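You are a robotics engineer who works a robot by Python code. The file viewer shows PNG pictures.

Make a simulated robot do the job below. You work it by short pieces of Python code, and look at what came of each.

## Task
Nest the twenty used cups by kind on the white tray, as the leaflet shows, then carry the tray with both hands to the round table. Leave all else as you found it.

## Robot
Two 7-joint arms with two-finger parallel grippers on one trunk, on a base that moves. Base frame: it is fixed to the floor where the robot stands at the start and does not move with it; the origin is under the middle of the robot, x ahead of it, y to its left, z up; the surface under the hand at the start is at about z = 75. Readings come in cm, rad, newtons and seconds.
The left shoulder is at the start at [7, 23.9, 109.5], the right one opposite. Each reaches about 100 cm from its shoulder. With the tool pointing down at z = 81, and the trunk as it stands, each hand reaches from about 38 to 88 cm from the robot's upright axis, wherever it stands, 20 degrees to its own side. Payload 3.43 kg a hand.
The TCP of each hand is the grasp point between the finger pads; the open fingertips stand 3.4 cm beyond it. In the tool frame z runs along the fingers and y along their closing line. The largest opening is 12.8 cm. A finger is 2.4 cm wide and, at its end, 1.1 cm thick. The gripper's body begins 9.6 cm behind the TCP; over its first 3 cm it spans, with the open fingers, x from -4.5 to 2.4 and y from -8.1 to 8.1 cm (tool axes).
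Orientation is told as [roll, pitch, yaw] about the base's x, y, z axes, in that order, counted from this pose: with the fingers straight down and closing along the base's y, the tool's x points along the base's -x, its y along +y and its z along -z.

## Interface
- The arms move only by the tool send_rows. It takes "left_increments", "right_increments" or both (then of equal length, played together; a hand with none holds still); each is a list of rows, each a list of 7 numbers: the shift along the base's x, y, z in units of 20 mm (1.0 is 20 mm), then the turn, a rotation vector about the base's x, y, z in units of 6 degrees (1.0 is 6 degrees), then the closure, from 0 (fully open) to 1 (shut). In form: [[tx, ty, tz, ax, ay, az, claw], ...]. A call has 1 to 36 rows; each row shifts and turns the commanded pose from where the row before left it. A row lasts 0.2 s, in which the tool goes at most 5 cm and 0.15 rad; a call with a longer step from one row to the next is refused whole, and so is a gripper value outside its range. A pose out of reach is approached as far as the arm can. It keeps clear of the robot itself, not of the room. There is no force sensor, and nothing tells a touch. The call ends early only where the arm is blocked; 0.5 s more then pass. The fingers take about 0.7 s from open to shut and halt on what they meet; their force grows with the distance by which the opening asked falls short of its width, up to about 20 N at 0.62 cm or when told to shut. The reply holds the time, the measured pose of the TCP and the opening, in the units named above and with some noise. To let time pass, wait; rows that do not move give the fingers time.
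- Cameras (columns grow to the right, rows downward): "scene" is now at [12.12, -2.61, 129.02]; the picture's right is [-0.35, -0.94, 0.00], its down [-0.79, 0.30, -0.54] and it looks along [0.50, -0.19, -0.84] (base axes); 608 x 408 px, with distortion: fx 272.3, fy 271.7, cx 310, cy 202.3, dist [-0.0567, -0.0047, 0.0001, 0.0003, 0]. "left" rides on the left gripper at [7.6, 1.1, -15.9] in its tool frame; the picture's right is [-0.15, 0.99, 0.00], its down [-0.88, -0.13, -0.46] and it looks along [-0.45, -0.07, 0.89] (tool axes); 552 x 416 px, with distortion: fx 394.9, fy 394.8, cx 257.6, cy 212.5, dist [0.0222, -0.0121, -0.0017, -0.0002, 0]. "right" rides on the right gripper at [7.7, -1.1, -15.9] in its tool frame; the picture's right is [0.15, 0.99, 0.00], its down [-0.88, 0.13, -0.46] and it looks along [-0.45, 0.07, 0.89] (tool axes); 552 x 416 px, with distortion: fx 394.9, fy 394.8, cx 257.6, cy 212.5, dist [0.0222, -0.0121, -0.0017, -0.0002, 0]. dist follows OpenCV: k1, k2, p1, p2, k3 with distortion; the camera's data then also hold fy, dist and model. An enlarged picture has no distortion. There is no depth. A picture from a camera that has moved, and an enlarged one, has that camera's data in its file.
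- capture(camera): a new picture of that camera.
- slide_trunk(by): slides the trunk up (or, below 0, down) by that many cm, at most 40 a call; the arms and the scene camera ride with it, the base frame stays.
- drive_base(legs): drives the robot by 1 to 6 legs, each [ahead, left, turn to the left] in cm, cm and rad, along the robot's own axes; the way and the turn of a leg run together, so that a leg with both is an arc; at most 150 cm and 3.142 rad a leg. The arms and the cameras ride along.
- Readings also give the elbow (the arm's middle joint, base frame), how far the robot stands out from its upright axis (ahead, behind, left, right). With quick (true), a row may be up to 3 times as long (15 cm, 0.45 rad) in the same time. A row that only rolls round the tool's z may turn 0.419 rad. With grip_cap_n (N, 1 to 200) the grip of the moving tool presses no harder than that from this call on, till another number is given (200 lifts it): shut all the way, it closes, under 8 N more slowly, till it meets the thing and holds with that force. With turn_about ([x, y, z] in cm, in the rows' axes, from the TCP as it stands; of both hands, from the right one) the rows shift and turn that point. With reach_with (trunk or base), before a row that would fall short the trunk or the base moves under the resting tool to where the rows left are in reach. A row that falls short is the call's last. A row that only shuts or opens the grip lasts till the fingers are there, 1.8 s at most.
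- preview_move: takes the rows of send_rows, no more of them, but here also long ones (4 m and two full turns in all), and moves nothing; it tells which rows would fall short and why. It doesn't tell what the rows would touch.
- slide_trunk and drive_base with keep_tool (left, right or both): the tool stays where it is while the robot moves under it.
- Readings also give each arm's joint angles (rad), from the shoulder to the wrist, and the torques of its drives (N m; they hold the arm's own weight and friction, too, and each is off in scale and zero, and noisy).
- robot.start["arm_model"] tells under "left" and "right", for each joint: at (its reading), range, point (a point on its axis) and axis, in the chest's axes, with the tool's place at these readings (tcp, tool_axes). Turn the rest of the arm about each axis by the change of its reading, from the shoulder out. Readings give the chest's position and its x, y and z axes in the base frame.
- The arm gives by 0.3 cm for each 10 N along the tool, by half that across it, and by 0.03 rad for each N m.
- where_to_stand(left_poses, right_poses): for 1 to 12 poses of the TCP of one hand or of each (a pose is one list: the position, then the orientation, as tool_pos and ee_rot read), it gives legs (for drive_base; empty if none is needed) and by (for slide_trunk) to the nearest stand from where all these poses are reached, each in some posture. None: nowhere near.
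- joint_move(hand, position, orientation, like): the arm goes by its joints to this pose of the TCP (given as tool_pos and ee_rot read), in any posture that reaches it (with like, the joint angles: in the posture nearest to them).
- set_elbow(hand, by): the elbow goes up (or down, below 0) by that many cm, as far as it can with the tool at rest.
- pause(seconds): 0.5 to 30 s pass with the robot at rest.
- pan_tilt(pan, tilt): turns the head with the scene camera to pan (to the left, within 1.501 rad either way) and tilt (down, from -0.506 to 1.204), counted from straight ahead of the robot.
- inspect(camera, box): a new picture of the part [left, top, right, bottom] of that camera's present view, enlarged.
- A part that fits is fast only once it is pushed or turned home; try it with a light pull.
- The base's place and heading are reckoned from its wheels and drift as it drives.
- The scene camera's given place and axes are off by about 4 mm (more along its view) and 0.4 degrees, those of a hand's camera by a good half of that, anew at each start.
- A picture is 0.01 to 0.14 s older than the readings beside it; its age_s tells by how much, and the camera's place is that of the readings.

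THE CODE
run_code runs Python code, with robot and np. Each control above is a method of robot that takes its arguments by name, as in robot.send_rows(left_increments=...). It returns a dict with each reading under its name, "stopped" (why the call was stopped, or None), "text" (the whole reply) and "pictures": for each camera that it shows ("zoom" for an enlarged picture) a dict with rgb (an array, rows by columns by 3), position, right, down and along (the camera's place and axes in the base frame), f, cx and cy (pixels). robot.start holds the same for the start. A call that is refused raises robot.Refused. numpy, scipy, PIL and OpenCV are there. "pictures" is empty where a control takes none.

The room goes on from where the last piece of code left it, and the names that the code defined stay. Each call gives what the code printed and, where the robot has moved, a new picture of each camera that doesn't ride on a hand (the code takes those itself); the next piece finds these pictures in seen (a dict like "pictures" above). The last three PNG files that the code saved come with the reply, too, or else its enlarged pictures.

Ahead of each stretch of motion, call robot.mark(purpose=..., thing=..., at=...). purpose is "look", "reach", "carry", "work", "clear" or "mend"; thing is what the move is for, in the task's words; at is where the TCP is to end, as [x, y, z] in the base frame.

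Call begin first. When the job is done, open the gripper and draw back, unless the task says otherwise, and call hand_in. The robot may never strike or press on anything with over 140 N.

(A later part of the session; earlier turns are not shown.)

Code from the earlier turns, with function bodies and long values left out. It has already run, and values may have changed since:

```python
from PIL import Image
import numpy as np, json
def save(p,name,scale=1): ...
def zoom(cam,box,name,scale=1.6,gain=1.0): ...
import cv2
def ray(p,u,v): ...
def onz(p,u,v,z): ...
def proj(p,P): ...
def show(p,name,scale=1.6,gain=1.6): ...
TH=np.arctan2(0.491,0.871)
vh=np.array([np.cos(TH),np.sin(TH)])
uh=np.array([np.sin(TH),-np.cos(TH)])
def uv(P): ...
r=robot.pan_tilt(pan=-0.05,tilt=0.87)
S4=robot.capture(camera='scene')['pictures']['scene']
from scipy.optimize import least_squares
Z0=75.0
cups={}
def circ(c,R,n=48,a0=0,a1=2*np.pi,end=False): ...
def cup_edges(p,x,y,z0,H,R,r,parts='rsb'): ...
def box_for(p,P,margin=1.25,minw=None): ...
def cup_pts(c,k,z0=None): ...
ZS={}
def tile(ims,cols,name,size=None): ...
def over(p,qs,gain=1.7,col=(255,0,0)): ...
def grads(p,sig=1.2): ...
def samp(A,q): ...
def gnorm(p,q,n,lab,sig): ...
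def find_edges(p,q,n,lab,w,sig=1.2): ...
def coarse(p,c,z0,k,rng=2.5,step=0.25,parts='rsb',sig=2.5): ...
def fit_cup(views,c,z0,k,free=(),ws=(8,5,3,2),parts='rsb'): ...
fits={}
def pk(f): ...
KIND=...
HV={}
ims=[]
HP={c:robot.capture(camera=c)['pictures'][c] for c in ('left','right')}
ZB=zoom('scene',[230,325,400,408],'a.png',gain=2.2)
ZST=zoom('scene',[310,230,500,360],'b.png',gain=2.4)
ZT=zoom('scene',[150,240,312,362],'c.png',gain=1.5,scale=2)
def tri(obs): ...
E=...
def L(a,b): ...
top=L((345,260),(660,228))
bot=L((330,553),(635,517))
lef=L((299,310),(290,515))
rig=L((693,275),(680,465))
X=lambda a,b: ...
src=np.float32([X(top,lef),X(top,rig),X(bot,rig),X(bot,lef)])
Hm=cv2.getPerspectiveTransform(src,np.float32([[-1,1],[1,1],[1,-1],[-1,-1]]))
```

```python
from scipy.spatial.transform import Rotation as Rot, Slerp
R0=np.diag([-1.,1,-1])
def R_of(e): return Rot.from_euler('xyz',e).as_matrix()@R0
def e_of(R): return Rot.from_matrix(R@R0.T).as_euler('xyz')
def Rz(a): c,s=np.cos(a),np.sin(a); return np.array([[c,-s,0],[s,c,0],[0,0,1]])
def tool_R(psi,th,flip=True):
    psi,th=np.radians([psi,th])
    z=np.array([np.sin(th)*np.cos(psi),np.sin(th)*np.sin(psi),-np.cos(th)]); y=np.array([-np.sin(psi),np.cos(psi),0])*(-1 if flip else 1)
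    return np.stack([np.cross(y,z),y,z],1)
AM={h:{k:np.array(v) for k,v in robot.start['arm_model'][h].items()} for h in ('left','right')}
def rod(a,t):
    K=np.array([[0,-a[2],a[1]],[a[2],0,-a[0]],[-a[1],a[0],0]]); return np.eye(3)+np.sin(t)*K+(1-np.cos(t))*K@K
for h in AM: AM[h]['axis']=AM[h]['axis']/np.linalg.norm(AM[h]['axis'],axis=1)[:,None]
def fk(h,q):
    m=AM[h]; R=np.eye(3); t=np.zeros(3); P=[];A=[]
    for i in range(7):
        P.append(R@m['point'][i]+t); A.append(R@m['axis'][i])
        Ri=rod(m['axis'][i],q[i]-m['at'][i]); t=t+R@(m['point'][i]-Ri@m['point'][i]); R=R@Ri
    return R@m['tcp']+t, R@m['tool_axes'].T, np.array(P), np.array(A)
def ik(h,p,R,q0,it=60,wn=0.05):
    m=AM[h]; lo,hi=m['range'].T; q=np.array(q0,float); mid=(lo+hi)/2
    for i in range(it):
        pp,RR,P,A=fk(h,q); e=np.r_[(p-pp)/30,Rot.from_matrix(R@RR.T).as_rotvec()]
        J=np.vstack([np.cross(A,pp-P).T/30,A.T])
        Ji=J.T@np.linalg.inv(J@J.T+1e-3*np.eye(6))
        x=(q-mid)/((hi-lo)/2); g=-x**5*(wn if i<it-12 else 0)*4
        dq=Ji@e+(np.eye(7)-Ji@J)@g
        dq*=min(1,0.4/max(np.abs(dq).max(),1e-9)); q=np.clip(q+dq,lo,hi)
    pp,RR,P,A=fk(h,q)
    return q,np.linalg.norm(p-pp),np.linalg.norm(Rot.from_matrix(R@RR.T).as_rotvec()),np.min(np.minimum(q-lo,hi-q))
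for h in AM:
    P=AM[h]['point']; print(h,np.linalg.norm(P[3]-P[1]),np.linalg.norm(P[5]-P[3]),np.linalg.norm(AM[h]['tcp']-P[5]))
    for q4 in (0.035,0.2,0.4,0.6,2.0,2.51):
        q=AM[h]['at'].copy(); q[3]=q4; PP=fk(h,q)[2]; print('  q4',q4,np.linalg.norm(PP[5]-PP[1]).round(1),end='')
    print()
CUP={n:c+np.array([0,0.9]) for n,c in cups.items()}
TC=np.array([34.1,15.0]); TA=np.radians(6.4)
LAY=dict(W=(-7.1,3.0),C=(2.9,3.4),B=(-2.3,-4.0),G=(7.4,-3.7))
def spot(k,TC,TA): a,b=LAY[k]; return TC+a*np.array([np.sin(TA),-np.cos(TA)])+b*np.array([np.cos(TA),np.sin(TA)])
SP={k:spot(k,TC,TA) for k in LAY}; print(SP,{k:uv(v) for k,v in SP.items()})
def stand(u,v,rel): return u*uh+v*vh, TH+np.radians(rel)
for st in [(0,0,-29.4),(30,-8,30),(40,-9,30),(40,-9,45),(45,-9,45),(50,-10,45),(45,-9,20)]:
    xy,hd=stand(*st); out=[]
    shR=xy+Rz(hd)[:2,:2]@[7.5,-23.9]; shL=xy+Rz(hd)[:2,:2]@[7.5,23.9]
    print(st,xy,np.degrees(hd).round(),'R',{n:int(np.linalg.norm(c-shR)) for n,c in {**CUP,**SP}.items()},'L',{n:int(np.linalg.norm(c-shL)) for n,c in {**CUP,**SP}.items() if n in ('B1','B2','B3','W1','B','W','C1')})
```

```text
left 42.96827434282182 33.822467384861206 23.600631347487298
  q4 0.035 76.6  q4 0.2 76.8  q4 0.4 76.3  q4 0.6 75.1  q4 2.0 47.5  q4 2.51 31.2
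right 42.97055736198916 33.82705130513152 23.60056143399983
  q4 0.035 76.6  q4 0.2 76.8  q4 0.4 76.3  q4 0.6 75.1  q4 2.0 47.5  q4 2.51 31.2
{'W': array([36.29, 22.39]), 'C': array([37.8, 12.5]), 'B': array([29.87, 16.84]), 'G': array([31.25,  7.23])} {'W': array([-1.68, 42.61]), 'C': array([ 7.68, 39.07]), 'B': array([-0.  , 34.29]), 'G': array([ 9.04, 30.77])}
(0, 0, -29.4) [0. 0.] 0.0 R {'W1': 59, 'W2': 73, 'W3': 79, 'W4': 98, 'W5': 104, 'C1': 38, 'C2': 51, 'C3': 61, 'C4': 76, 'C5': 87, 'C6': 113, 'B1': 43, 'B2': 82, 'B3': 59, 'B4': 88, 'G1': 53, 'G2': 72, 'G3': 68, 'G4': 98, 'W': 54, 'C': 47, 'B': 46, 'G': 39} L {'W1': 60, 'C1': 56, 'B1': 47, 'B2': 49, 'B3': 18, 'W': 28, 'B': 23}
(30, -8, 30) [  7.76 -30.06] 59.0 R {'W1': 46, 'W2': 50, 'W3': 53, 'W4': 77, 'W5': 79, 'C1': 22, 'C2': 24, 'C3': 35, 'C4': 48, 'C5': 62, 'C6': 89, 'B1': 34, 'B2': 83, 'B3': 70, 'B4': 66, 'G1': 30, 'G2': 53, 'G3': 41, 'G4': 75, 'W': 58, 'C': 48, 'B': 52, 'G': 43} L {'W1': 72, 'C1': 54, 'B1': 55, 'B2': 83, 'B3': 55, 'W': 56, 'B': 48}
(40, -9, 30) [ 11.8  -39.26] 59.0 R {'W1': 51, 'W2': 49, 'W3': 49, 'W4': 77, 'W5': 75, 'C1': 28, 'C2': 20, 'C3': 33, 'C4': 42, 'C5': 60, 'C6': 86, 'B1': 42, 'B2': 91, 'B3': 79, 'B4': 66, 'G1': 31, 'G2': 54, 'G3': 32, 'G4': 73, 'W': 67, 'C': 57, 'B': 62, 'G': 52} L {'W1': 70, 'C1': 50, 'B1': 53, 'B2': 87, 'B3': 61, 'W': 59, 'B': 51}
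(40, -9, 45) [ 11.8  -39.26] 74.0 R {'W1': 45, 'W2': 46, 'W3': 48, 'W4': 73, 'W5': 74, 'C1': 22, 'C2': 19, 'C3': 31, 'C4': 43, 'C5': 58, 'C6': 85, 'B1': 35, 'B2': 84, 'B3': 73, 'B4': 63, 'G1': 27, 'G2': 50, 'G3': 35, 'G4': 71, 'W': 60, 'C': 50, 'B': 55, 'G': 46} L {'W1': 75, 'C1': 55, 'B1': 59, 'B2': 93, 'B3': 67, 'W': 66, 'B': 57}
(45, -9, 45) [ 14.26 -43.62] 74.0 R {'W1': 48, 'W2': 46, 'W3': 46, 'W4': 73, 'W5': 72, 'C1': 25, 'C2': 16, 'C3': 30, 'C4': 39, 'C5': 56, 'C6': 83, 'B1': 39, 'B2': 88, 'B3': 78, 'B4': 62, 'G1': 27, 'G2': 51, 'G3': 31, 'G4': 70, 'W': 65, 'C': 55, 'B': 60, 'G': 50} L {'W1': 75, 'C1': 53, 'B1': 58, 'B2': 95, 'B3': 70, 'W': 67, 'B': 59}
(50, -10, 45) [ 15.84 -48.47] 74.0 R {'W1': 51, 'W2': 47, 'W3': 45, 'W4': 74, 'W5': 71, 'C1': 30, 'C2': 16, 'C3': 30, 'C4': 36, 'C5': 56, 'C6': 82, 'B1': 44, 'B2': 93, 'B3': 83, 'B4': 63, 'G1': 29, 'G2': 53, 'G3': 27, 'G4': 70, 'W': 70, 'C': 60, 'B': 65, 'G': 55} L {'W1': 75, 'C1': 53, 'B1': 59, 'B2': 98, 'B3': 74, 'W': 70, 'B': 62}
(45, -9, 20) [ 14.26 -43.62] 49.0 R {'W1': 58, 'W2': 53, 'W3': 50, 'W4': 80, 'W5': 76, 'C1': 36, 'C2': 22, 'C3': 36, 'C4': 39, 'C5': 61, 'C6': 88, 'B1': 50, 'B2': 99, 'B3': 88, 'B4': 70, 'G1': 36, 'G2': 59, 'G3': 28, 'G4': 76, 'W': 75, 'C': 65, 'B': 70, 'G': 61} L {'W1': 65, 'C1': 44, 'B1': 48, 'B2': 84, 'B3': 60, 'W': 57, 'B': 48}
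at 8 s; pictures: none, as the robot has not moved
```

```python
LAST={'r':robot.capture(camera='scene')}
def rd():
    return LAST['r']
print(LAST['r'].keys())
def rows_between(poses,claws):
    out=[]
    for (p0,Ra),(p1,Rb),c in zip(poses[:-1],poses[1:],claws):
        out.append([*((np.array(p1)-p0)/2),*(Rot.from_matrix(Rb@Ra.T).as_rotvec()/np.radians(6)),float(c)])
    return [[round(float(x),5) for x in r] for r in out]
ST=r  # last move reply
def pose(h,r=None):
    r=r or ST; return np.array(r[h+'_tool_pos'],float),R_of(r[h+'_ee_rot'])
def prev(h,poses,start=None):
    P=[start or pose(h)]+poses
    try:
        a=robot.preview_move(**{h+'_increments':rows_between(P,[0]*len(poses))}); return a
    except robot.Refused as e: return {'text':'REFUSED '+str(e)}
a=prev('right',[(np.array([55,-39,97.]),tool_R(90,0)),(np.array([56.1,-41.7,92]),tool_R(0,0)),(np.array([56.1,-41.7,85.5]),tool_R(0,0)),(np.array([37.8,12.5,100]),tool_R(30,0)),(np.array([37.8,12.5,86]),tool_R(30,0))])
print(a)
a=prev('left',[(np.array([52,25,99.]),tool_R(90,0)),(np.array([52,45,92]),tool_R(0,0)),(np.array([52,45,83]),tool_R(0,0)),(np.array([29.9,16.8,95]),tool_R(0,0)),(np.array([29.9,16.8,83.5]),tool_R(0,0))])
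print(a)
```

```text
dict_keys(['stopped', 'text', 'taken', 'pictures'])
{'stopped': None, 'text': 'right hand would fall short: row 4, 5 (row 4: the arm would meet the other arm; short by 11.2 cm and 0.105 rad; another posture of the arm reaches the last pose; with reach_with the robot looks for a place from which the rows are in reach)', 'right hand would fall short': 'row 4, 5 (row 4: the arm would meet the other arm; short by 11.2 cm and 0.105 rad; another posture of the arm reaches the last pose; with reach_with the robot looks for a place from which the rows are in reach)', 'pictures': {}}
{'stopped': None, 'text': 'left hand would fall short: row 1, 2, 3, 4, 5 (row 1: joint 6, 7 at its end (1 is at the shoulder); short by 4.4 cm and 0.367 rad; the last pose is in reach with the trunk moved by 20.0 cm; with reach_with the robot looks for a place from which the rows are in reach)', 'left hand would fall short': 'row 1, 2, 3, 4, 5 (row 1: joint 6, 7 at its end (1 is at the shoulder); short by 4.4 cm and 0.367 rad; the last pose is in reach with the trunk moved by 20.0 cm; with reach_with the robot looks for a place from which the rows are in reach)', 'pictures': {}}
at 8 s; pictures: scene
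```

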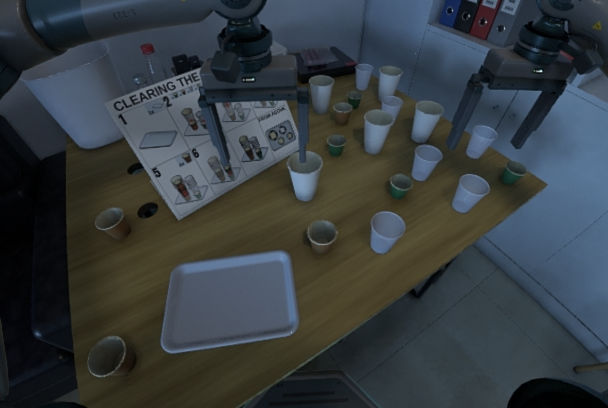

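```python
# leaflet geometry
LB0=np.array([55.3,31.6,75]); LB1=np.array([81.2,0.4,75]); le=(LB1-LB0)/np.linalg.norm(LB1-LB0)
o,d=ray(S4,211/2,206/2); o=o+[0,.9,0]; LT0=o+d*((LB0-o)@le)/(d@le); print('leaflet top left',LT0,np.linalg.norm(LT0-LB0))
def dense(W,n=40):
    """W: list of dict(p,psi,th,w,r,v); rounded corners"""
    X=[np.r_[w['p'],w['psi'],w['th'],w['w'],w.get('v',4.5)] for w in W]; out=[X[0]]
    cur=X[0]
    for i in range(1,len(X)):
        if i<len(X)-1:
            r=W[i].get('r',4); la=np.linalg.norm(X[i][:3]-X[i-1][:3]); lb=np.linalg.norm(X[i+1][:3]-X[i][:3])
            fa=min(r/max(la,1e-6),0.5 if i>1 else 0.8); fb=min(r/max(lb,1e-6),0.5 if i<len(X)-2 else 0.8)
            A=X[i]+(X[i-1]-X[i])*fa; B=X[i]+(X[i+1]-X[i])*fb
            out+=[cur+(A-cur)*t for t in np.linspace(0,1,n)[1:]]
            out+=[(1-t)**2*A+2*t*(1-t)*X[i]+t*t*B for t in np.linspace(0,1,n)[1:]]; cur=B
        else: out+=[cur+(X[i]-cur)*t for t in np.linspace(0,1,n)[1:]]
    return np.array(out)
def timed(D,acc=0.45,wmax=0.135,N=None):
    ds=np.linalg.norm(np.diff(D[:,:3],axis=0),axis=1); da=np.radians(np.hypot(np.diff(D[:,3]),np.diff(D[:,4])))
    s=np.maximum(np.maximum(ds/4.6,da/wmax),1e-6); vm=np.minimum(1,s/np.maximum(ds/D[1:,6],1e-9))
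    v=np.r_[0.15,vm]; v[-1]=0.12
    for i in range(1,len(v)): v[i]=min(v[i],np.sqrt(v[i-1]**2+2*acc*s[i-1]))
    for i in range(len(v)-2,-1,-1): v[i]=min(v[i],np.sqrt(v[i+1]**2+2*acc*0.6*s[i]))
    t=np.r_[0,np.cumsum(s/((v[1:]+v[:-1])/2))]; N=max(N or 0,int(np.ceil(t[-1])))
    tt=np.linspace(0,t[-1],N+1); return np.stack([np.interp(tt,t,D[:,j]) for j in range(6)],1)
def wp(p,psi,th,w,r=4,v=4.6): return dict(p=np.array(p,float),psi=psi,th=th,w=w,r=r,v=v)
def T2poses(T): return [(x[:3],tool_R(x[3],x[4])) for x in T]
def boxpts(x,y,z,st=0.6):
    g=[np.linspace(a,b,max(2,int(np.ceil((b-a)/st))+1)) for a,b in (x,y,z)]; P=np.stack(np.meshgrid(*g,indexing='ij'),-1)
    m=np.zeros(P.shape[:3],bool); m[[0,-1]]=1; m[:,[0,-1]]=1; m[:,:,[0,-1]]=1; return P[m]
_F=np.vstack([boxpts((-1.2,1.2),(0,1.1),(0,3.4),.4),boxpts((-1.2,1.2),(0,1.8),(-9.6,0),.6)])
_Bd=np.vstack([boxpts((-4.5,2.6),(-8.1,8.1),(-17,-9.6),1.),boxpts((3,10.5),(-3.5,3.5),(-21,-13),1.2),boxpts((-4.5,4.5),(-4.5,4.5),(-29,-17),1.5)])
def grip_pts(w): 
    a=_F+[0,w/2,0]; return np.vstack([a,a*[1,-1,1],_Bd])
def d_cup(P,c,zb,zt,k):
    rho=np.linalg.norm(P[:,:2]-c[:2],axis=1); z=P[:,2]
    rz=np.minimum(k['r']+(k['R']-k['r'])*np.clip((z-zb)/k['H'],0,1)+0.05,k['R'])
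    a=np.where(z>zt,np.hypot(np.maximum(rho-k['R'],0),z-zt),np.minimum(rho-rz,np.hypot(np.maximum(rho-k['R'],0),np.maximum(zb+k['H']-z,0))))
    return a.min()
def d_leaf(P):
    up=(LT0-LB0); Lh=np.linalg.norm(up); up=up/Lh; Q=P-LB0; a=Q@le; b=Q@up; c=Q@np.cross(le,up)
    return np.sqrt((a-np.clip(a,0,40.6))**2+(b-np.clip(b,0,Lh))**2+c**2).min()
STK={}  # kind -> dict(c,zb,zt,n)
def clearance(T,held=None,skip=(),heldskip=()):
    best={}
    X=np.vstack([T[:-1]+(T[1:]-T[:-1])*f for f in (0,.5)]+[T[-1:]])
    for x in X:
        R=tool_R(x[3],x[4]); P=grip_pts(x[5] if held is None else 2*KIND[held[0]]['R'])@R.T+x[:3]
        sets=[('g',P,skip)]
        if held is not None:
            k=KIND[held[0]]; rim=x[:3]+R@held[1]
            sets.append(('cup',np.vstack([circ(rim-[0,0,k['H']*f],k['R']+(k['r']-k['R'])*f,16) for f in (0,.33,.66,1)]),tuple(skip)+tuple(heldskip)))
        for tag,Q,sk in sets:
            D={n:d_cup(Q,c,Z0,Z0+KIND[n[0]]['H'],KIND[n[0]]) for n,c in CUP.items() if n not in sk and np.linalg.norm(c-x[:2])<35}
            D.update({'stack'+n:d_cup(Q,s['c'],s['zb'],s['zt'],KIND[n]) for n,s in STK.items() if 'stack'+n not in sk})
            D['leaflet']=d_leaf(Q)
            if tag=='g': D['table']=Q[:,2].min()-Z0
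            for n,v in D.items(): best[tag+':'+n]=min(best.get(tag+':'+n,99),v)
    return {n:round(float(v),1) for n,v in sorted(best.items(),key=lambda a:a[1])[:4]}
def prev2(L,Rr,dz=0,tf=None):
    """L,Rr: lists of (p,psi,th) ; dz simulated trunk rise; tf: (xy,heading) simulated stand"""
    n=max(len(L),len(Rr)); kw={}
    for h,W in (('left',L),('right',Rr)):
        if not W: continue
        W=W+[W[-1]]*(n-len(W)); P=[pose(h)]
        for p,psi,th in W:
            p=np.array(p,float)-[0,0,dz]; R=tool_R(psi,th)
            if tf is not None:
                x0,y0,h0=ST['robot x, y, heading']; M=Rz(h0-tf[1]); p=M@(p-[*tf[0],0])+[x0,y0,0]; R=M@R
            P.append((p,R))
        kw[h+'_increments']=rows_between(P,[0]*n)
    try: return robot.preview_move(**kw)['text']
    except robot.Refused as e: return 'REFUSED '+str(e)
for dz in (10,15,20):
    L=[((52,25,99+dz/2),-90,0),((52,45,92),0,0),((52,45,83),0,0),((52,45,95),0,0)]
    Rr=[((60,-50,99+dz/2),90,0),((65.2,-60.2,92),0,0),((65.2,-60.2,82),0,0),((65.2,-60.2,95),0,0),((45,-20,95),20,0),((31.3,7.2,92),45,0),((31.3,7.2,82.5),45,0),((31.3,7.2,95),45,0)]
    print(dz,prev2(L,Rr,dz))
    print(dz,prev2(L+[((35,25,93),-30,0),((29.9,16.8,90),-45,0),((29.9,16.8,83.5),-45,0)],Rr[:4],dz))
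```

```text
leaflet top left [ 65.06  39.7  102.46] 30.25330076653217
10 every row is in reach
10 left hand would fall short: row 5, 6, 7 (row 5: joint 4 at its end (1 is at the shoulder); short by 4.2 cm and 0.087 rad; the last pose is in reach with the trunk moved by 10.0 cm; with reach_with the robot looks for a place from which the rows are in reach)
15 every row is in reach
15 left hand would fall short: row 5, 6, 7 (row 5: joint 4 at its end (1 is at the shoulder); short by 3.1 cm and 0.052 rad; the last pose is in reach with the trunk moved by 5.0 cm; with reach_with the robot looks for a place from which the rows are in reach)
20 every row is in reach
20 left hand would fall short: row 5, 6, 7 (row 5: joint 4 at its end (1 is at the shoulder); short by 0.5 cm and 0.017 rad; another posture of the arm reaches the last pose; with reach_with the robot looks for a place from which the rows are in reach)
at 8 s; pictures: scene
```

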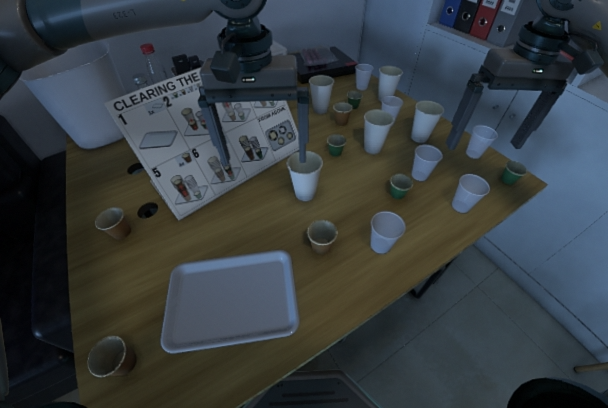

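```python
DG=2.2
def grasp_p(c,k,psi,th,z0=None):
    z0=Z0 if z0 is None else z0
    return np.array([c[0],c[1],z0+KIND[k]['H']-0.12])-tool_R(psi,th)[:,2]*DG
for psi in (0,20,40,60,80,100):
    p=grasp_p(CUP['B2'],'B',psi,0)
    print(psi,clearance(np.array([[*(p+[0,0,10]),psi,0,9.5],[*(p+[0,0,5]),psi,0,9.5],[*p,psi,0,9.5]]),skip=('B2',)))
S2xy,S2h=stand(42,-10.5,22); print(S2xy,np.degrees(S2h))
tf=(S2xy,S2h); hd=np.degrees(S2h)
def rob(x,y,z,tf=tf): return np.r_[tf[0]+Rz(tf[1])[:2,:2]@[x,y],z]
Lp=[(rob(52,25,104),hd-90,0),(rob(45,50,100),hd+30,0)]
shR=rob(7.5,-23.9,0)[:2]
for n,psi,th,ps2 in [('W1',70,10,85),('W2',45,10,85),('W3',25,10,85),('W4',35,25,85),('W5',15,25,85),('C1',70,0,70),('C3',45,0,70),('C4',0,0,70),('C5',20,0,70),('C6',18,42,70),('B1',70,0,10),('B4',35,15,10),('G1',60,0,40),('G2',45,0,40),('G4',25,20,40)]:
    k=n[0]; p=grasp_p(CUP[n],k,psi,th); q=grasp_p(SP[k],k,ps2,th)+[0,0,3]
    Rr=[(rob(55,-37,104),hd+90,0),(rob(55,-30,104),hd,0),(p+[0,0,12],psi,th),(p,psi,th),(p+[0,0,12],psi,th),(q+[0,0,14],ps2,th),(q,ps2,th)]
    print(n,np.degrees(np.arctan2(*(CUP[n]-shR)[::-1])).round(),np.linalg.norm(CUP[n]-shR).round(),prev2(Lp,Rr,10,tf)[:200])
```

```text
0 {'g:leaflet': 3.1, 'g:table': 4.7, 'g:B3': 24.7}
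20 {'g:leaflet': 4.6, 'g:table': 4.7, 'g:B3': 26.3}
40 {'g:leaflet': 4.4, 'g:table': 4.7, 'g:B3': 24.9}
60 {'g:leaflet': 4.3, 'g:table': 4.7, 'g:B3': 23.0}
80 {'g:leaflet': 3.4, 'g:table': 4.7, 'g:B3': 22.1}
100 {'g:leaflet': 4.6, 'g:table': 4.7, 'g:B3': 21.5}
[ 11.48 -41.74] 51.41081962686719
W1 61.0 57.0 every row is in reach
W2 31.0 54.0 every row is in reach
W3 12.0 52.0 every row is in reach
W4 32.0 81.0 every row is in reach
W5 12.0 78.0 every row is in reach
C1 72.0 35.0 every row is in reach
C3 27.0 37.0 every row is in reach
C4 -6.0 42.0 every row is in reach
C5 18.0 63.0 every row is in reach
C6 16.0 90.0 every row is in reach
B1 77.0 48.0 every row is in reach
B4 31.0 71.0 every row is in reach
G1 44.0 36.0 every row is in reach
G2 42.0 60.0 every row is in reach
G4 23.0 77.0 every row is in reach
at 8 s; pictures: scene
```

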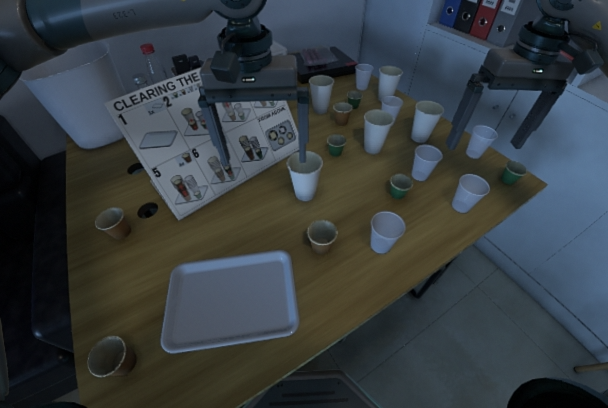

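```python
CUR={}  # hand -> (psi,th)
CUR['left']=[-180.,0.]; CUR['right']=[180.,0.]
CLAW={'left':0.,'right':0.}
def w2c(w): return float(np.clip(1-w/12.82,0,1))
def c2w(c): return (1-c)*12.82
def here(h,w=None):
    return wp(pose(h)[0],CUR[h][0],CUR[h][1],c2w(CLAW[h]) if w is None else w)
def brief(r):
    print('t',r['time_s'],'stopped',r['stopped'],'| L',r['left_tool_pos'],r['left_width'],'elb',r['left_elbow'],'| R',r['right_tool_pos'],r['right_width'],'elb',r['right_elbow'],'| chest z',r['chest position'][2])
    ex={k:v for k,v in r.items() if k not in robot.start and k not in ('text','pictures')}
    if ex: print(ex)
def mk_rows(h,T,hold=False):
    P=T2poses(T); p0,Rm=pose(h)
    # blend from the measured pose into the planned path
    dR=Rot.from_matrix(Rm@P[0][1].T).as_rotvec(); dp=p0-P[0][0]; n=len(P)-1
    P=[(p+dp*max(0,1-i/max(1,min(n,6))),Rot.from_rotvec(dR*max(0,1-i/max(1,min(n,6)))).as_matrix()@R) for i,(p,R) in enumerate(P)]
    return rows_between(P,[1.0 if hold else w2c(x[5]) for x in T[1:]])
def go(TL=None,TR=None,holdL=False,holdR=False,extra=None,check=True,**kw):
    global ST
    rows={}
    if TL is not None: rows['left']=mk_rows('left',TL,holdL)
    if TR is not None: rows['right']=mk_rows('right',TR,holdR)
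    n=max(len(v) for v in rows.values())
    for h in rows: rows[h]+=[[0,0,0,0,0,0,rows[h][-1][6]]]*(n-len(rows[h]))
    if extra:
        for h in rows: rows[h]+=[[0,0,0,0,0,0,extra.get(h,rows[h][-1][6])]]
        n+=1
    if check:
        t=robot.preview_move(**{h+'_increments':v[:36] for h,v in rows.items()})['text']
        if 'every row is in reach' not in t: raise RuntimeError('preview: '+t)
    for i in range(0,n,36):
        ST=robot.send_rows(**{h+'_increments':v[i:i+36] for h,v in rows.items()},**kw)
        for h,v in rows.items(): CLAW[h]=v[i:i+36][-1][6]
        if ST['stopped']: brief(ST); raise RuntimeError('stopped: '+str(ST['stopped']))
    for h,T in (('left',TL),('right',TR)):
        if T is not None:
            CUR[h]=[T[-1][3],T[-1][4]]; p,R=pose(h)
            e=p-T[-1][:3]; ea=np.linalg.norm(Rot.from_matrix(R@tool_R(*CUR[h]).T).as_rotvec())
            if np.linalg.norm(e)>0.25 or ea>0.02: print('  off',h,e,round(ea,3))
    brief(ST); return ST
robot.mark(purpose='reach',thing='first brown and green cups',at=[65.2,-60.2,88])
ST=robot.slide_trunk(by=10); brief(ST)
pL=grasp_p(CUP['B2'],'B',25,0); pR=grasp_p(CUP['G3'],'G',-20,0)
DL=dense([here('left'),wp([49,28,107],-70,0,11,r=12),wp([*pL[:2],99],15,0,9.5,r=7),wp(pL+[0,0,6],25,0,9.5)])
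DR=dense([here('right'),wp([*pR[:2],100],0,0,9,r=12),wp(pR+[0,0,6],-20,0,9)])
N=max(len(timed(DL)),len(timed(DR)))-1; TL=timed(DL,N=N); TR=timed(DR,N=N)
print(N,clearance(TL),clearance(TR))
print(robot.preview_move(left_increments=mk_rows('left',TL)[:36],right_increments=mk_rows('right',TR)[:36])['text'])
```

```text
t 10.0 stopped None | L [52.02, 6.16, 109.52] 12.82 elb [45.32, 39.44, 130.88] | R [54.03, -36.72, 109.87] 12.81 elb [32.13, -58.35, 119.23] | chest z 119.31
30 {'g:B2': 4.9, 'g:leaflet': 5.7, 'g:table': 10.7, 'g:W1': 19.9} {'g:G3': 4.9, 'g:C4': 5.5, 'g:table': 9.5, 'g:C2': 12.5}
every row is in reach
at 10 s; pictures: scene
```

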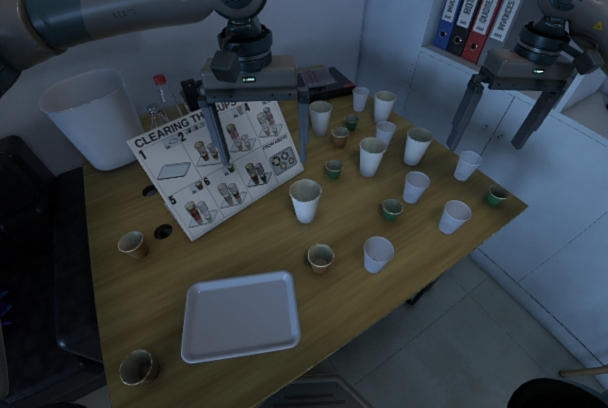

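```python
OBS=[]  # (cam,name,epoch,campos,camR,point in cam frame,weight)
def camR(p): return np.stack([p['right'],p['down'],p['along']],1).astype(float)
def add_obs(cam,n,p,f,ep=0):
    rim=np.array([f['x'],f['y'],f['z0']+f['H']]); OBS.append(dict(cam=cam,n=n,ep=ep,o=np.array(p['position'],float),R=camR(p),pc=camR(p).T@(rim-p['position']),inl=f['inl']))
for n in cups:
    f=fit_cup([ZS[n]],cups[n],75,KIND[n[0]],free=('z0',),ws=(4,3,2,2)); add_obs('scene',n,ZS[n],f)
for cam,n in [('left','W1'),('left','B1'),('right','C2'),('right','C3'),('right','G1')]:
    p=HV[n]; c,sc=coarse(p,cups[n],74.6,KIND[n[0]],rng=2,step=.15); f=fit_cup([p],c,74.6,KIND[n[0]],free=('z0',),ws=(10,6,4,3,2)); add_obs(cam,n,p,f)
S5=robot.capture(camera='scene')['pictures']['scene']
for n in cups:
    k=KIND[n[0]]; p=robot.inspect(camera='scene',box=box_for(S5,cup_pts(cups[n],k)))['pictures']['zoom']
    c,sc=coarse(p,cups[n],75,k,rng=1.5,step=.15); f=fit_cup([p],c,75,k,free=('z0',),ws=(6,4,3,2,2)); add_obs('scene',n,p,f)
    f0=fit_cup([p],c,75,k,ws=(6,4,3,2,2)); print(n,np.array([f0['x'],f0['y']])-cups[n],round(f['z0'],2),round(f['inl'],2),end=' | ')
ims=[]
for cam,ns in (('left',['W1','B1']),('right',['C1','C2','C3','G1','G3'])):
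    P=robot.capture(camera=cam)['pictures'][cam]; ims.append(np.clip(P['rgb']*1.5,0,255).astype(np.uint8))
    for n in ns:
        k=KIND[n[0]]; p=robot.inspect(camera=cam,box=box_for(P,cup_pts(CUP[n],k),1.4))['pictures']['zoom']
        c,sc=coarse(p,CUP[n],74.6,k,rng=1.5,step=.15); f=fit_cup([p],c,74.6,k,free=('z0',),ws=(10,6,4,3,2)); print('\n',cam,n,np.array([f['x'],f['y']])-CUP[n],round(f['z0'],2),round(f['inl'],2),end='')
        if f['inl']>0.65: add_obs(cam,n,p,f)
tile(ims,2,'b.png')
zoom('scene',[190,85,310,185],'a.png',gain=1.7,scale=2)
```

```text
W1 [-0.11 -0.01] 74.87 0.97 | W2 [-0.12  0.03] 74.83 0.95 | W3 [-0.15  0.08] 74.9 0.82 | W4 [-0.21 -0.01] 74.94 0.95 | W5 [-0.19  0.06] 74.9 0.94 | C1 [-0.06  0.03] 74.7 0.97 | C2 [-0.12  0.11] 74.82 0.99 | C3 [-0.13  0.08] 74.81 0.99 | C4 [-0.16  0.13] 74.8 0.95 | C5 [-0.2   0.05] 74.77 0.78 | C6 [-0.25  0.04] 74.92 0.99 | B1 [-0.04 -0.02] 74.42 0.81 | B2 [-0.08 -0.1 ] 74.83 0.99 | B3 [-0.01 -0.06] 74.92 0.79 | B4 [-0.12  0.01] 74.77 0.95 | G1 [-0.09  0.05] 74.87 0.97 | G2 [-0.1   0.02] 74.99 0.98 | G3 [-0.09  0.06] 75.14 0.97 | G4 [-0.15  0.01] 74.99 0.92 | 
 left W1 [-0.41 -0.48] 74.49 0.93
 left B1 [-0.34 -0.57] 74.21 0.7
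 right C1 [0.12 0.07] 74.61 0.81
 right C2 [0.16 0.11] 74.45 0.72
 right C3 [0.2  0.12] 74.47 0.91
 right G1 [0.31 0.01] 74.45 0.81
 right G3 [ 0.33 -0.03] 74.44 0.85
at 10 s; pictures: b.png, a.png
```

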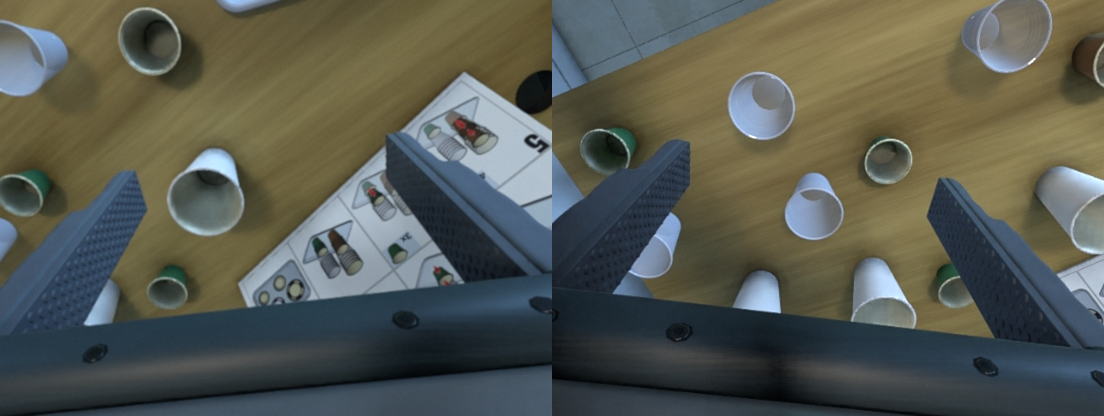

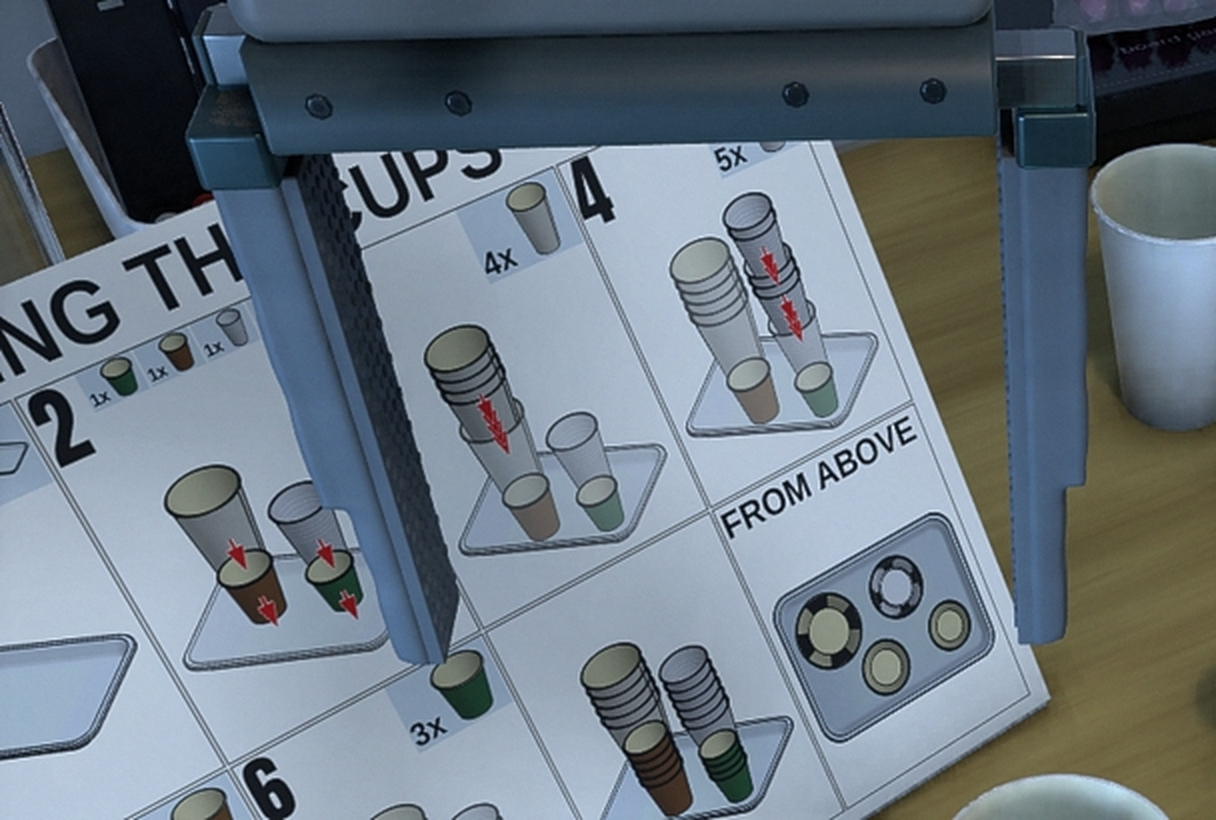

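```python
go(TL,TR,grip_cap_n=4)
HPs={c:robot.capture(camera=c)['pictures'][c] for c in ('left','right')}
ims=[]
for cam,n in (('left','B2'),('right','G3')):
    k=KIND[n[0]]; p=robot.inspect(camera=cam,box=box_for(HPs[cam],cup_pts(CUP[n],k),1.4))['pictures']['zoom']
    c,sc=coarse(p,CUP[n],74.6,k,rng=1.5,step=.1,parts='r'); f=fit_cup([p],c,74.6,k,free=('z0',),ws=(12,8,5,3,3),parts='r'); print(cam,n,np.array([f['x'],f['y']])-CUP[n],round(f['z0'],2),round(f['inl'],2))
    add_obs(cam,n,p,f)
    ims+=[np.clip(HPs[cam]['rgb']*1.5,0,255).astype(np.uint8),over(p,cup_edges(p,**pk(f))[0],1.5)]
tile(ims,2,'a.png')
zoom('scene',[100,30,370,200],'b.png',gain=1.8,scale=2)
```

```text
off left [-0.23  0.07  0.23] 0.005
t 17.3 stopped None | L [51.78, 45.22, 89.38] 9.59 elb [24.34, 63.4, 121.35] | R [65.11, -60.02, 88.12] 9.1 elb [31.27, -59.07, 115.29] | chest z 119.44
{"left joints allow a turn about the tool's z of": [4.014, -1.745], "right joints allow a turn about the tool's z of": [2.443, -3.316]}
left B2 [-0.38 -1.16] 74.44 0.97
right G3 [-0.66 -0.28] 74.68 0.92
Traceback (most recent call last):
  File "code24", line 10, in <module>
    tile(ims,2,'a.png')
    ~~~~^^^^^^^^^^^^^^^
  File "code13", line 45, in tile
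    Image.fromarray(np.vstack([np.hstack(ims[i:i+cols]) for i in range(0,len(ims),cols)])).save(name)
                               ~~~~~~~~~^^^^^^^^^^^^^^^
ValueError: all the input array dimensions except for the concatenation axis must match exactly, but along dimension 0, the array at index 0 has size 416 and the array at index 1 has size 417
at 17 s; pictures: scene, 129_zoom.png, 130_zoom.png
```

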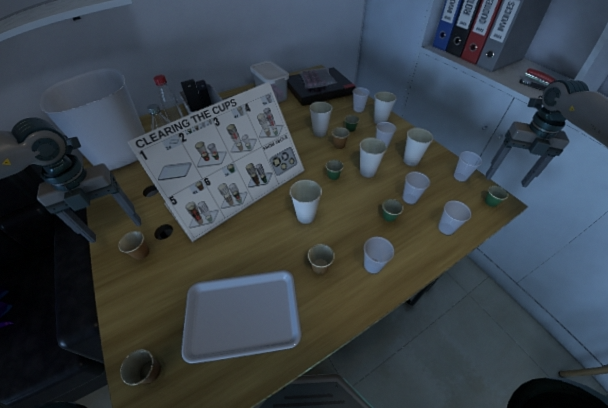

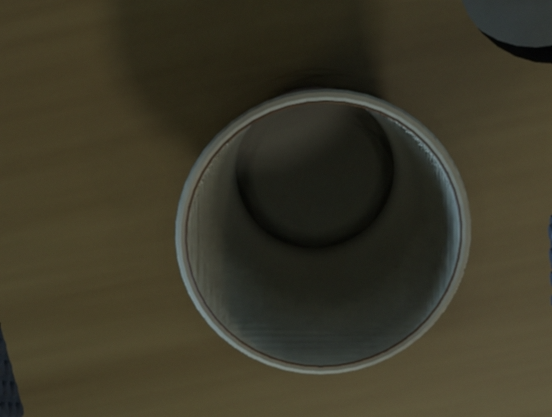

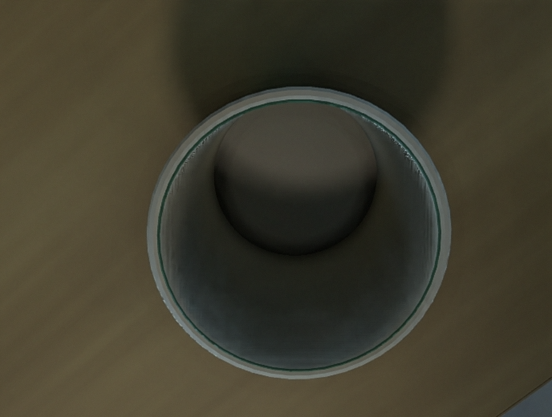

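```python
def tile(ims,cols,name,size=None):
    size=size or ims[0].shape[1::-1]
    ims=[np.array(Image.fromarray(i).resize(size,Image.LANCZOS)) for i in ims]
    while len(ims)%cols: ims.append(np.zeros_like(ims[0]))
    Image.fromarray(np.vstack([np.hstack(ims[i:i+cols]) for i in range(0,len(ims),cols)])).save(name)
tile(ims,2,'a.png')
zoom('scene',[100,30,370,200],'b.png',gain=1.8,scale=2)
CAMS=['scene','left','right']
CAL={c:np.zeros(6) for c in CAMS}; SCALE={'s':1.0}
def bundle(verbose=True):
    keys=sorted({(o['n'],o['ep']) for o in OBS if 'fix' not in o}); idx={k:i for i,k in enumerate(keys)}
    def unpack(v): return {c:v[6*i:6*i+6] for i,c in enumerate(CAMS)},v[18],v[19],v[20:].reshape(-1,2)
    def res(v):
        cal,s,z0,XY=unpack(v); out=[]
        for o in OBS:
            c=cal[o['cam']]
            W=np.r_[XY[idx[(o['n'],o['ep'])]],z0+s*KIND[o['n'][0]]['H']+o.get('dz',0)]
            pc=Rot.from_rotvec(-c[3:]).apply(o['R'].T@(W-o['o'])-c[:3]); e=pc-s*o['pc']; D=np.linalg.norm(o['pc']); d=o['pc']/D
            er=e@d; out+=list((e-er*d)/(0.04+0.0007*D))+[er/(0.05+0.006*D)]
        for cname,c in cal.items():
            f=1 if cname=='scene' else 0.55
            out+=list(c[:3]/(np.array([.3,.3,.5])*f))+list(c[3:]/(np.radians(0.3)*f))
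        out+=[(s-1)/0.02]
        return np.array(out)
    xy0=[]
    for k in keys:
        o=[o for o in OBS if (o['n'],o['ep'])==k][0]; xy0.append((o['o']+o['R']@o['pc'])[:2])
    v0=np.r_[np.zeros(18),1,75,np.ravel(xy0)]
    s=least_squares(res,v0,loss='soft_l1',x_scale='jac'); cal,sc,z0,XY=unpack(s.x)
    cov=np.linalg.pinv(s.jac.T@s.jac); sd=np.sqrt(np.diag(cov))
    if verbose:
        for i,c in enumerate(CAMS): print(c,cal[c][:3],np.degrees(cal[c][3:]),'sd',sd[6*i:6*i+3],np.degrees(sd[6*i+3:6*i+6]))
        print('scale',round(sc,4),sd[18].round(4),'z0',round(z0,2),sd[19].round(2),'rms',np.sqrt(np.mean(s.fun**2)).round(2))
    return cal,sc,z0,{k:XY[i] for k,i in idx.items()}
cal,sc,z0,XY=bundle()
for k,v in XY.items(): print(k[0],v,v-CUP[k[0]],end=' | ')
```

```text
scene [-0.25  0.28  0.36] [-0.04 -0.08 -0.11] sd [0.17 0.19 0.18] [0.11 0.11 0.06]
left [-0.22  0.13 -0.14] [-0.06  0.02  0.02] sd [0.13 0.13 0.2 ] [0.15 0.16 0.16]
right [-0.19 -0.16 -0.11] [ 0.27 -0.07 -0.06] sd [0.11 0.17 0.2 ] [0.23 0.14 0.12]
scale 0.9914 0.0016 z0 74.93 0.21 rms 0.4
B1 [45.66 -4.41] [-0.25 -0.54] | B2 [51.58 44.21] [-0.44 -0.94] | B3 [22.6  32.98] [-0.16 -0.89] | B4 [ 95.04 -15.14] [-0.64 -0.35] | C1 [ 45.31 -18.08] [-0.22 -0.42] | C2 [ 55.84 -41.89] [-0.3  -0.18] | C3 [ 67.69 -34.4 ] [-0.4  -0.23] | C4 [ 76.68 -54.95] [-0.42 -0.04] | C5 [ 94.3  -31.18] [-0.63 -0.22] | C6 [120.18 -26.7 ] [-0.91 -0.18] | G1 [ 60.9  -26.14] [-0.27 -0.4 ] | G2 [ 78.74 -11.27] [-0.52 -0.41] | G3 [ 64.88 -60.29] [-0.24 -0.12] | G4 [105.3  -20.91] [-0.75 -0.27] | W1 [62.21 -1.32] [-0.41 -0.53] | W2 [ 80.3  -23.15] [-0.5  -0.31] | W3 [ 85.23 -39.9 ] [-0.51 -0.16] | W4 [103.43  -8.41] [-0.78 -0.38] | W5 [110.42 -34.18] [-0.77 -0.13] |
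at 17 s; pictures: a.png, b.png
```

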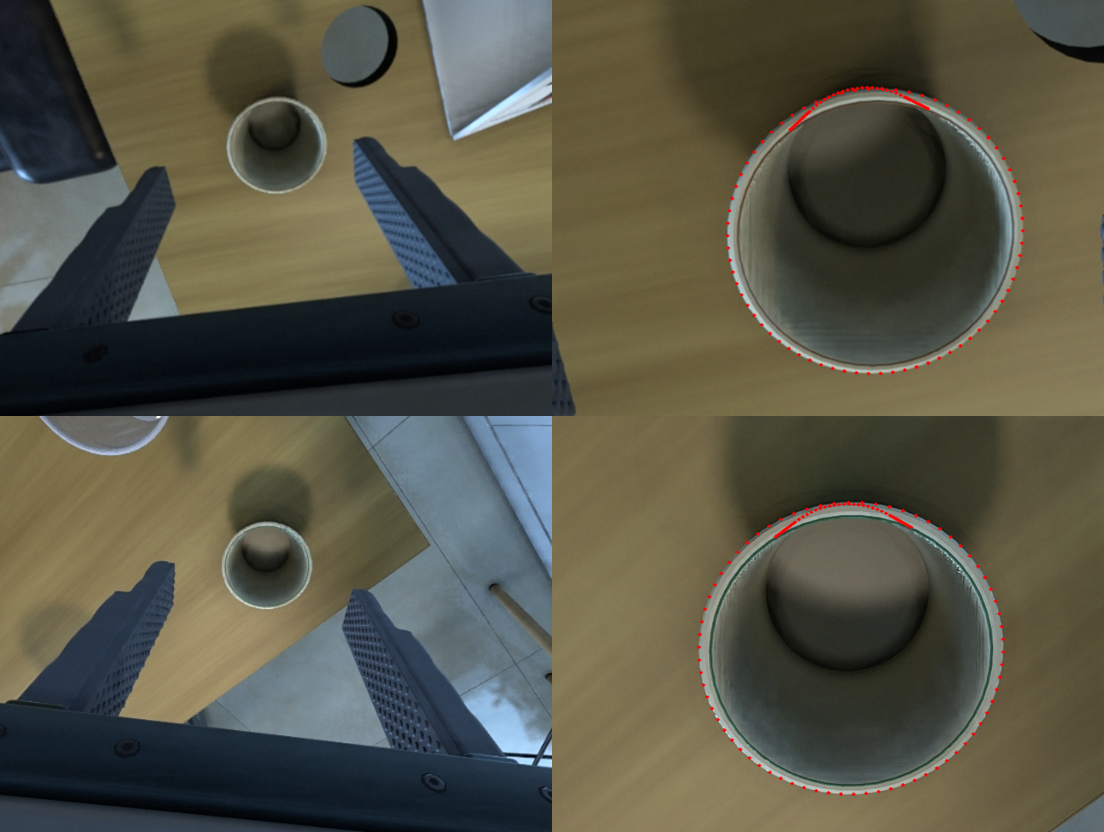

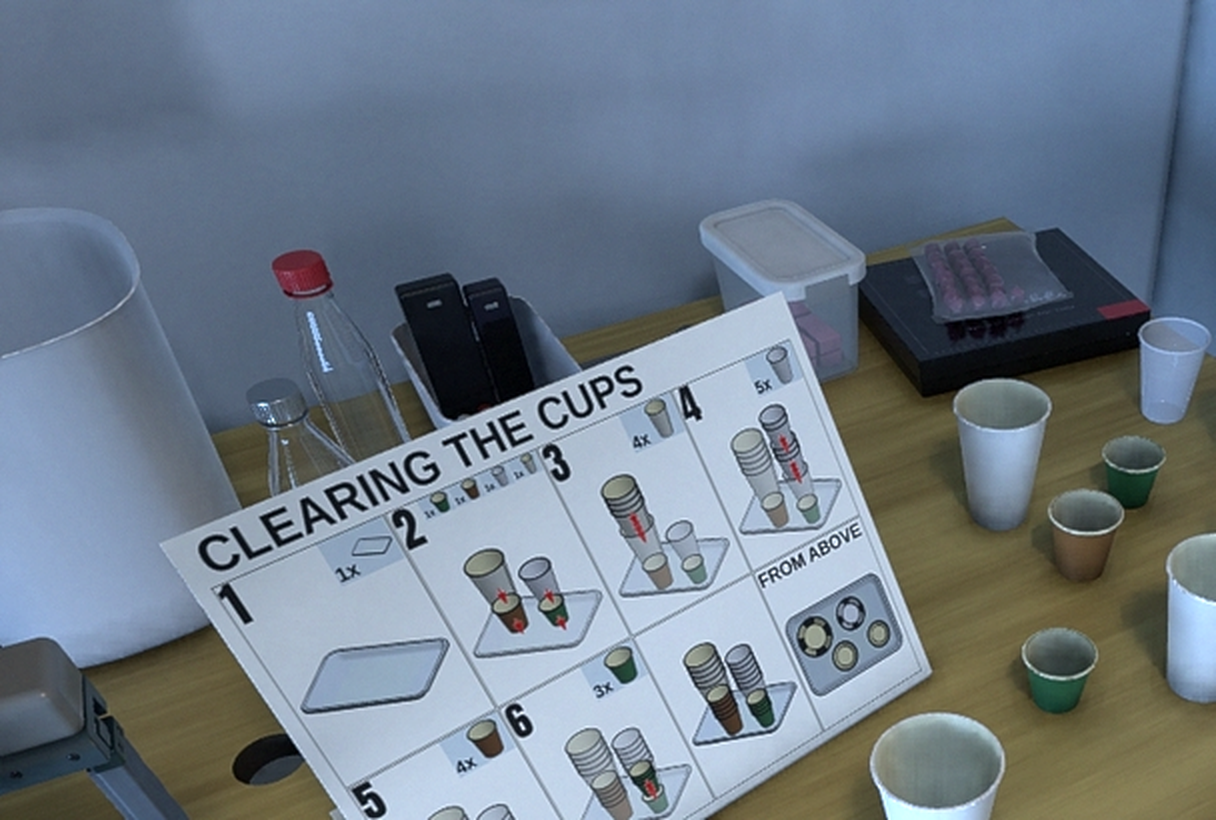

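```python
import copy
KIND0=copy.deepcopy(KIND)
def apply_cal(cal,sc,z0):
    global Z0
    CAL.update(cal); SCALE['s']=sc; Z0=z0
    for k in KIND:
        for a in KIND[k]: KIND[k][a]=KIND0[k][a]*sc
apply_cal(cal,sc,z0)
for k,v in XY.items(): CUP[k[0]]=v.copy()
def corr(cam,p):
    q=dict(p); R=camR(p); c=CAL[cam]; q['raw']=(np.array(p['position'],float),R)
    q['position']=p['position']+R@c[:3]; R2=R@Rot.from_rotvec(c[3:]).as_matrix()
    q['right'],q['down'],q['along']=R2.T; return q
def cap(cam): return corr(cam,robot.capture(camera=cam)['pictures'][cam])
def zm(cam,P,pts,margin=1.35): return corr(cam,robot.inspect(camera=cam,box=box_for(P,pts,margin))['pictures']['zoom'])
def add_obs(cam,n,p,f,ep=0,dz=0):
    rim=np.array([f['x'],f['y'],f['z0']+f['H']])
    OBS.append(dict(cam=cam,n=n,ep=ep,o=p['raw'][0],R=p['raw'][1],pc=camR(p).T@(rim-p['position'])/SCALE['s'],inl=f['inl'],dz=dz))
import types
_b=bundle
def bundle(verbose=True):
    keep=copy.deepcopy(KIND)
    for k in KIND: KIND[k].update(KIND0[k])
    try: return _b(verbose)
    finally:
        for k in KIND: KIND[k].update(keep[k])
def measure(cam,k,c,zb,parts='r',rng=1.2,P=None,freez=True):
    kk=KIND[k]; P=P or cap(cam)
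    pts=cup_pts(c,kk,zb) if parts!='r' else circ([c[0],c[1],zb+kk['H']],kk['R']+rng*0.7,16)
    p=zm(cam,P,pts,1.25)
    c1,sc=coarse(p,c,zb,kk,rng=rng,step=max(0.05,rng/14),parts=parts,sig=3.0)
    f=fit_cup([p],c1,zb,kk,free=('z0',) if freez else (),ws=(8,5,3,2.5),parts=parts)
    f['im']=over(p,cup_edges(p,**pk(f),parts=parts)[0],1.6); f['p']=p; f['c']=np.array([f['x'],f['y']]); return f
HELD={}
def inhand(h,k,off=None):
    p,R=pose(h); rim=p+R@(np.array([0,0,DG]) if off is None else off)+[0,0,0.12]
    f=measure(h,k,rim[:2],rim[2]-KIND[k]['H'],rng=0.8)
    o=R.T@(np.array([f['x'],f['y'],f['z0']+f['H']-0.12])-p)
    print(h,'in hand',o,'inl',round(f['inl'],2),'width',ST[h+'_width'],'2R',round(2*KIND[k]['R'],2)); return o,f
pL=grasp_p(CUP['B2'],'B',25,0); pR=grasp_p(CUP['G3'],'G',-20,0)
DL=dense([here('left'),wp(pL+[0,0,2.5],25,0,9,r=2,v=2.5),wp(pL,25,0,8.6,v=2)]); DR=dense([here('right'),wp(pR+[0,0,2.5],-20,0,8.4,r=2,v=2.5),wp(pR,-20,0,8,v=2)])
TL=timed(DL);TR=timed(DR); print(len(TL),len(TR))
robot.mark(purpose='reach',thing='first brown and green cups',at=list(pR))
go(TL,TR,extra={'left':1,'right':1})
oL,fL=inhand('left','B'); oR,fR=inhand('right','G')
tile([fL['im'],fR['im'],np.clip(cap('left')['rgb']*1.6,0,255).astype(np.uint8),np.clip(cap('right')['rgb']*1.6,0,255).astype(np.uint8)],2,'a.png')
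```

```text
5 5
  off left [-0.04 -0.13  0.24] 0.009
t 20.6 stopped None | L [51.54, 44.08, 83.27] 5.96 elb [25.94, 62.5, 119.43] | R [64.88, -60.23, 81.8] 5.35 elb [31.21, -58.81, 112.77] | chest z 119.73
{"left joints allow a turn about the tool's z of": [4.189, -1.745], "right joints allow a turn about the tool's z of": [2.618, -3.316]}
left in hand [ 0.16 -0.11  2.61] inl 0.5 width 5.96 2R 6.44
right in hand [-0.08  0.12  2.34] inl 0.5 width 5.35 2R 5.81
at 21 s; pictures: scene, a.png
```

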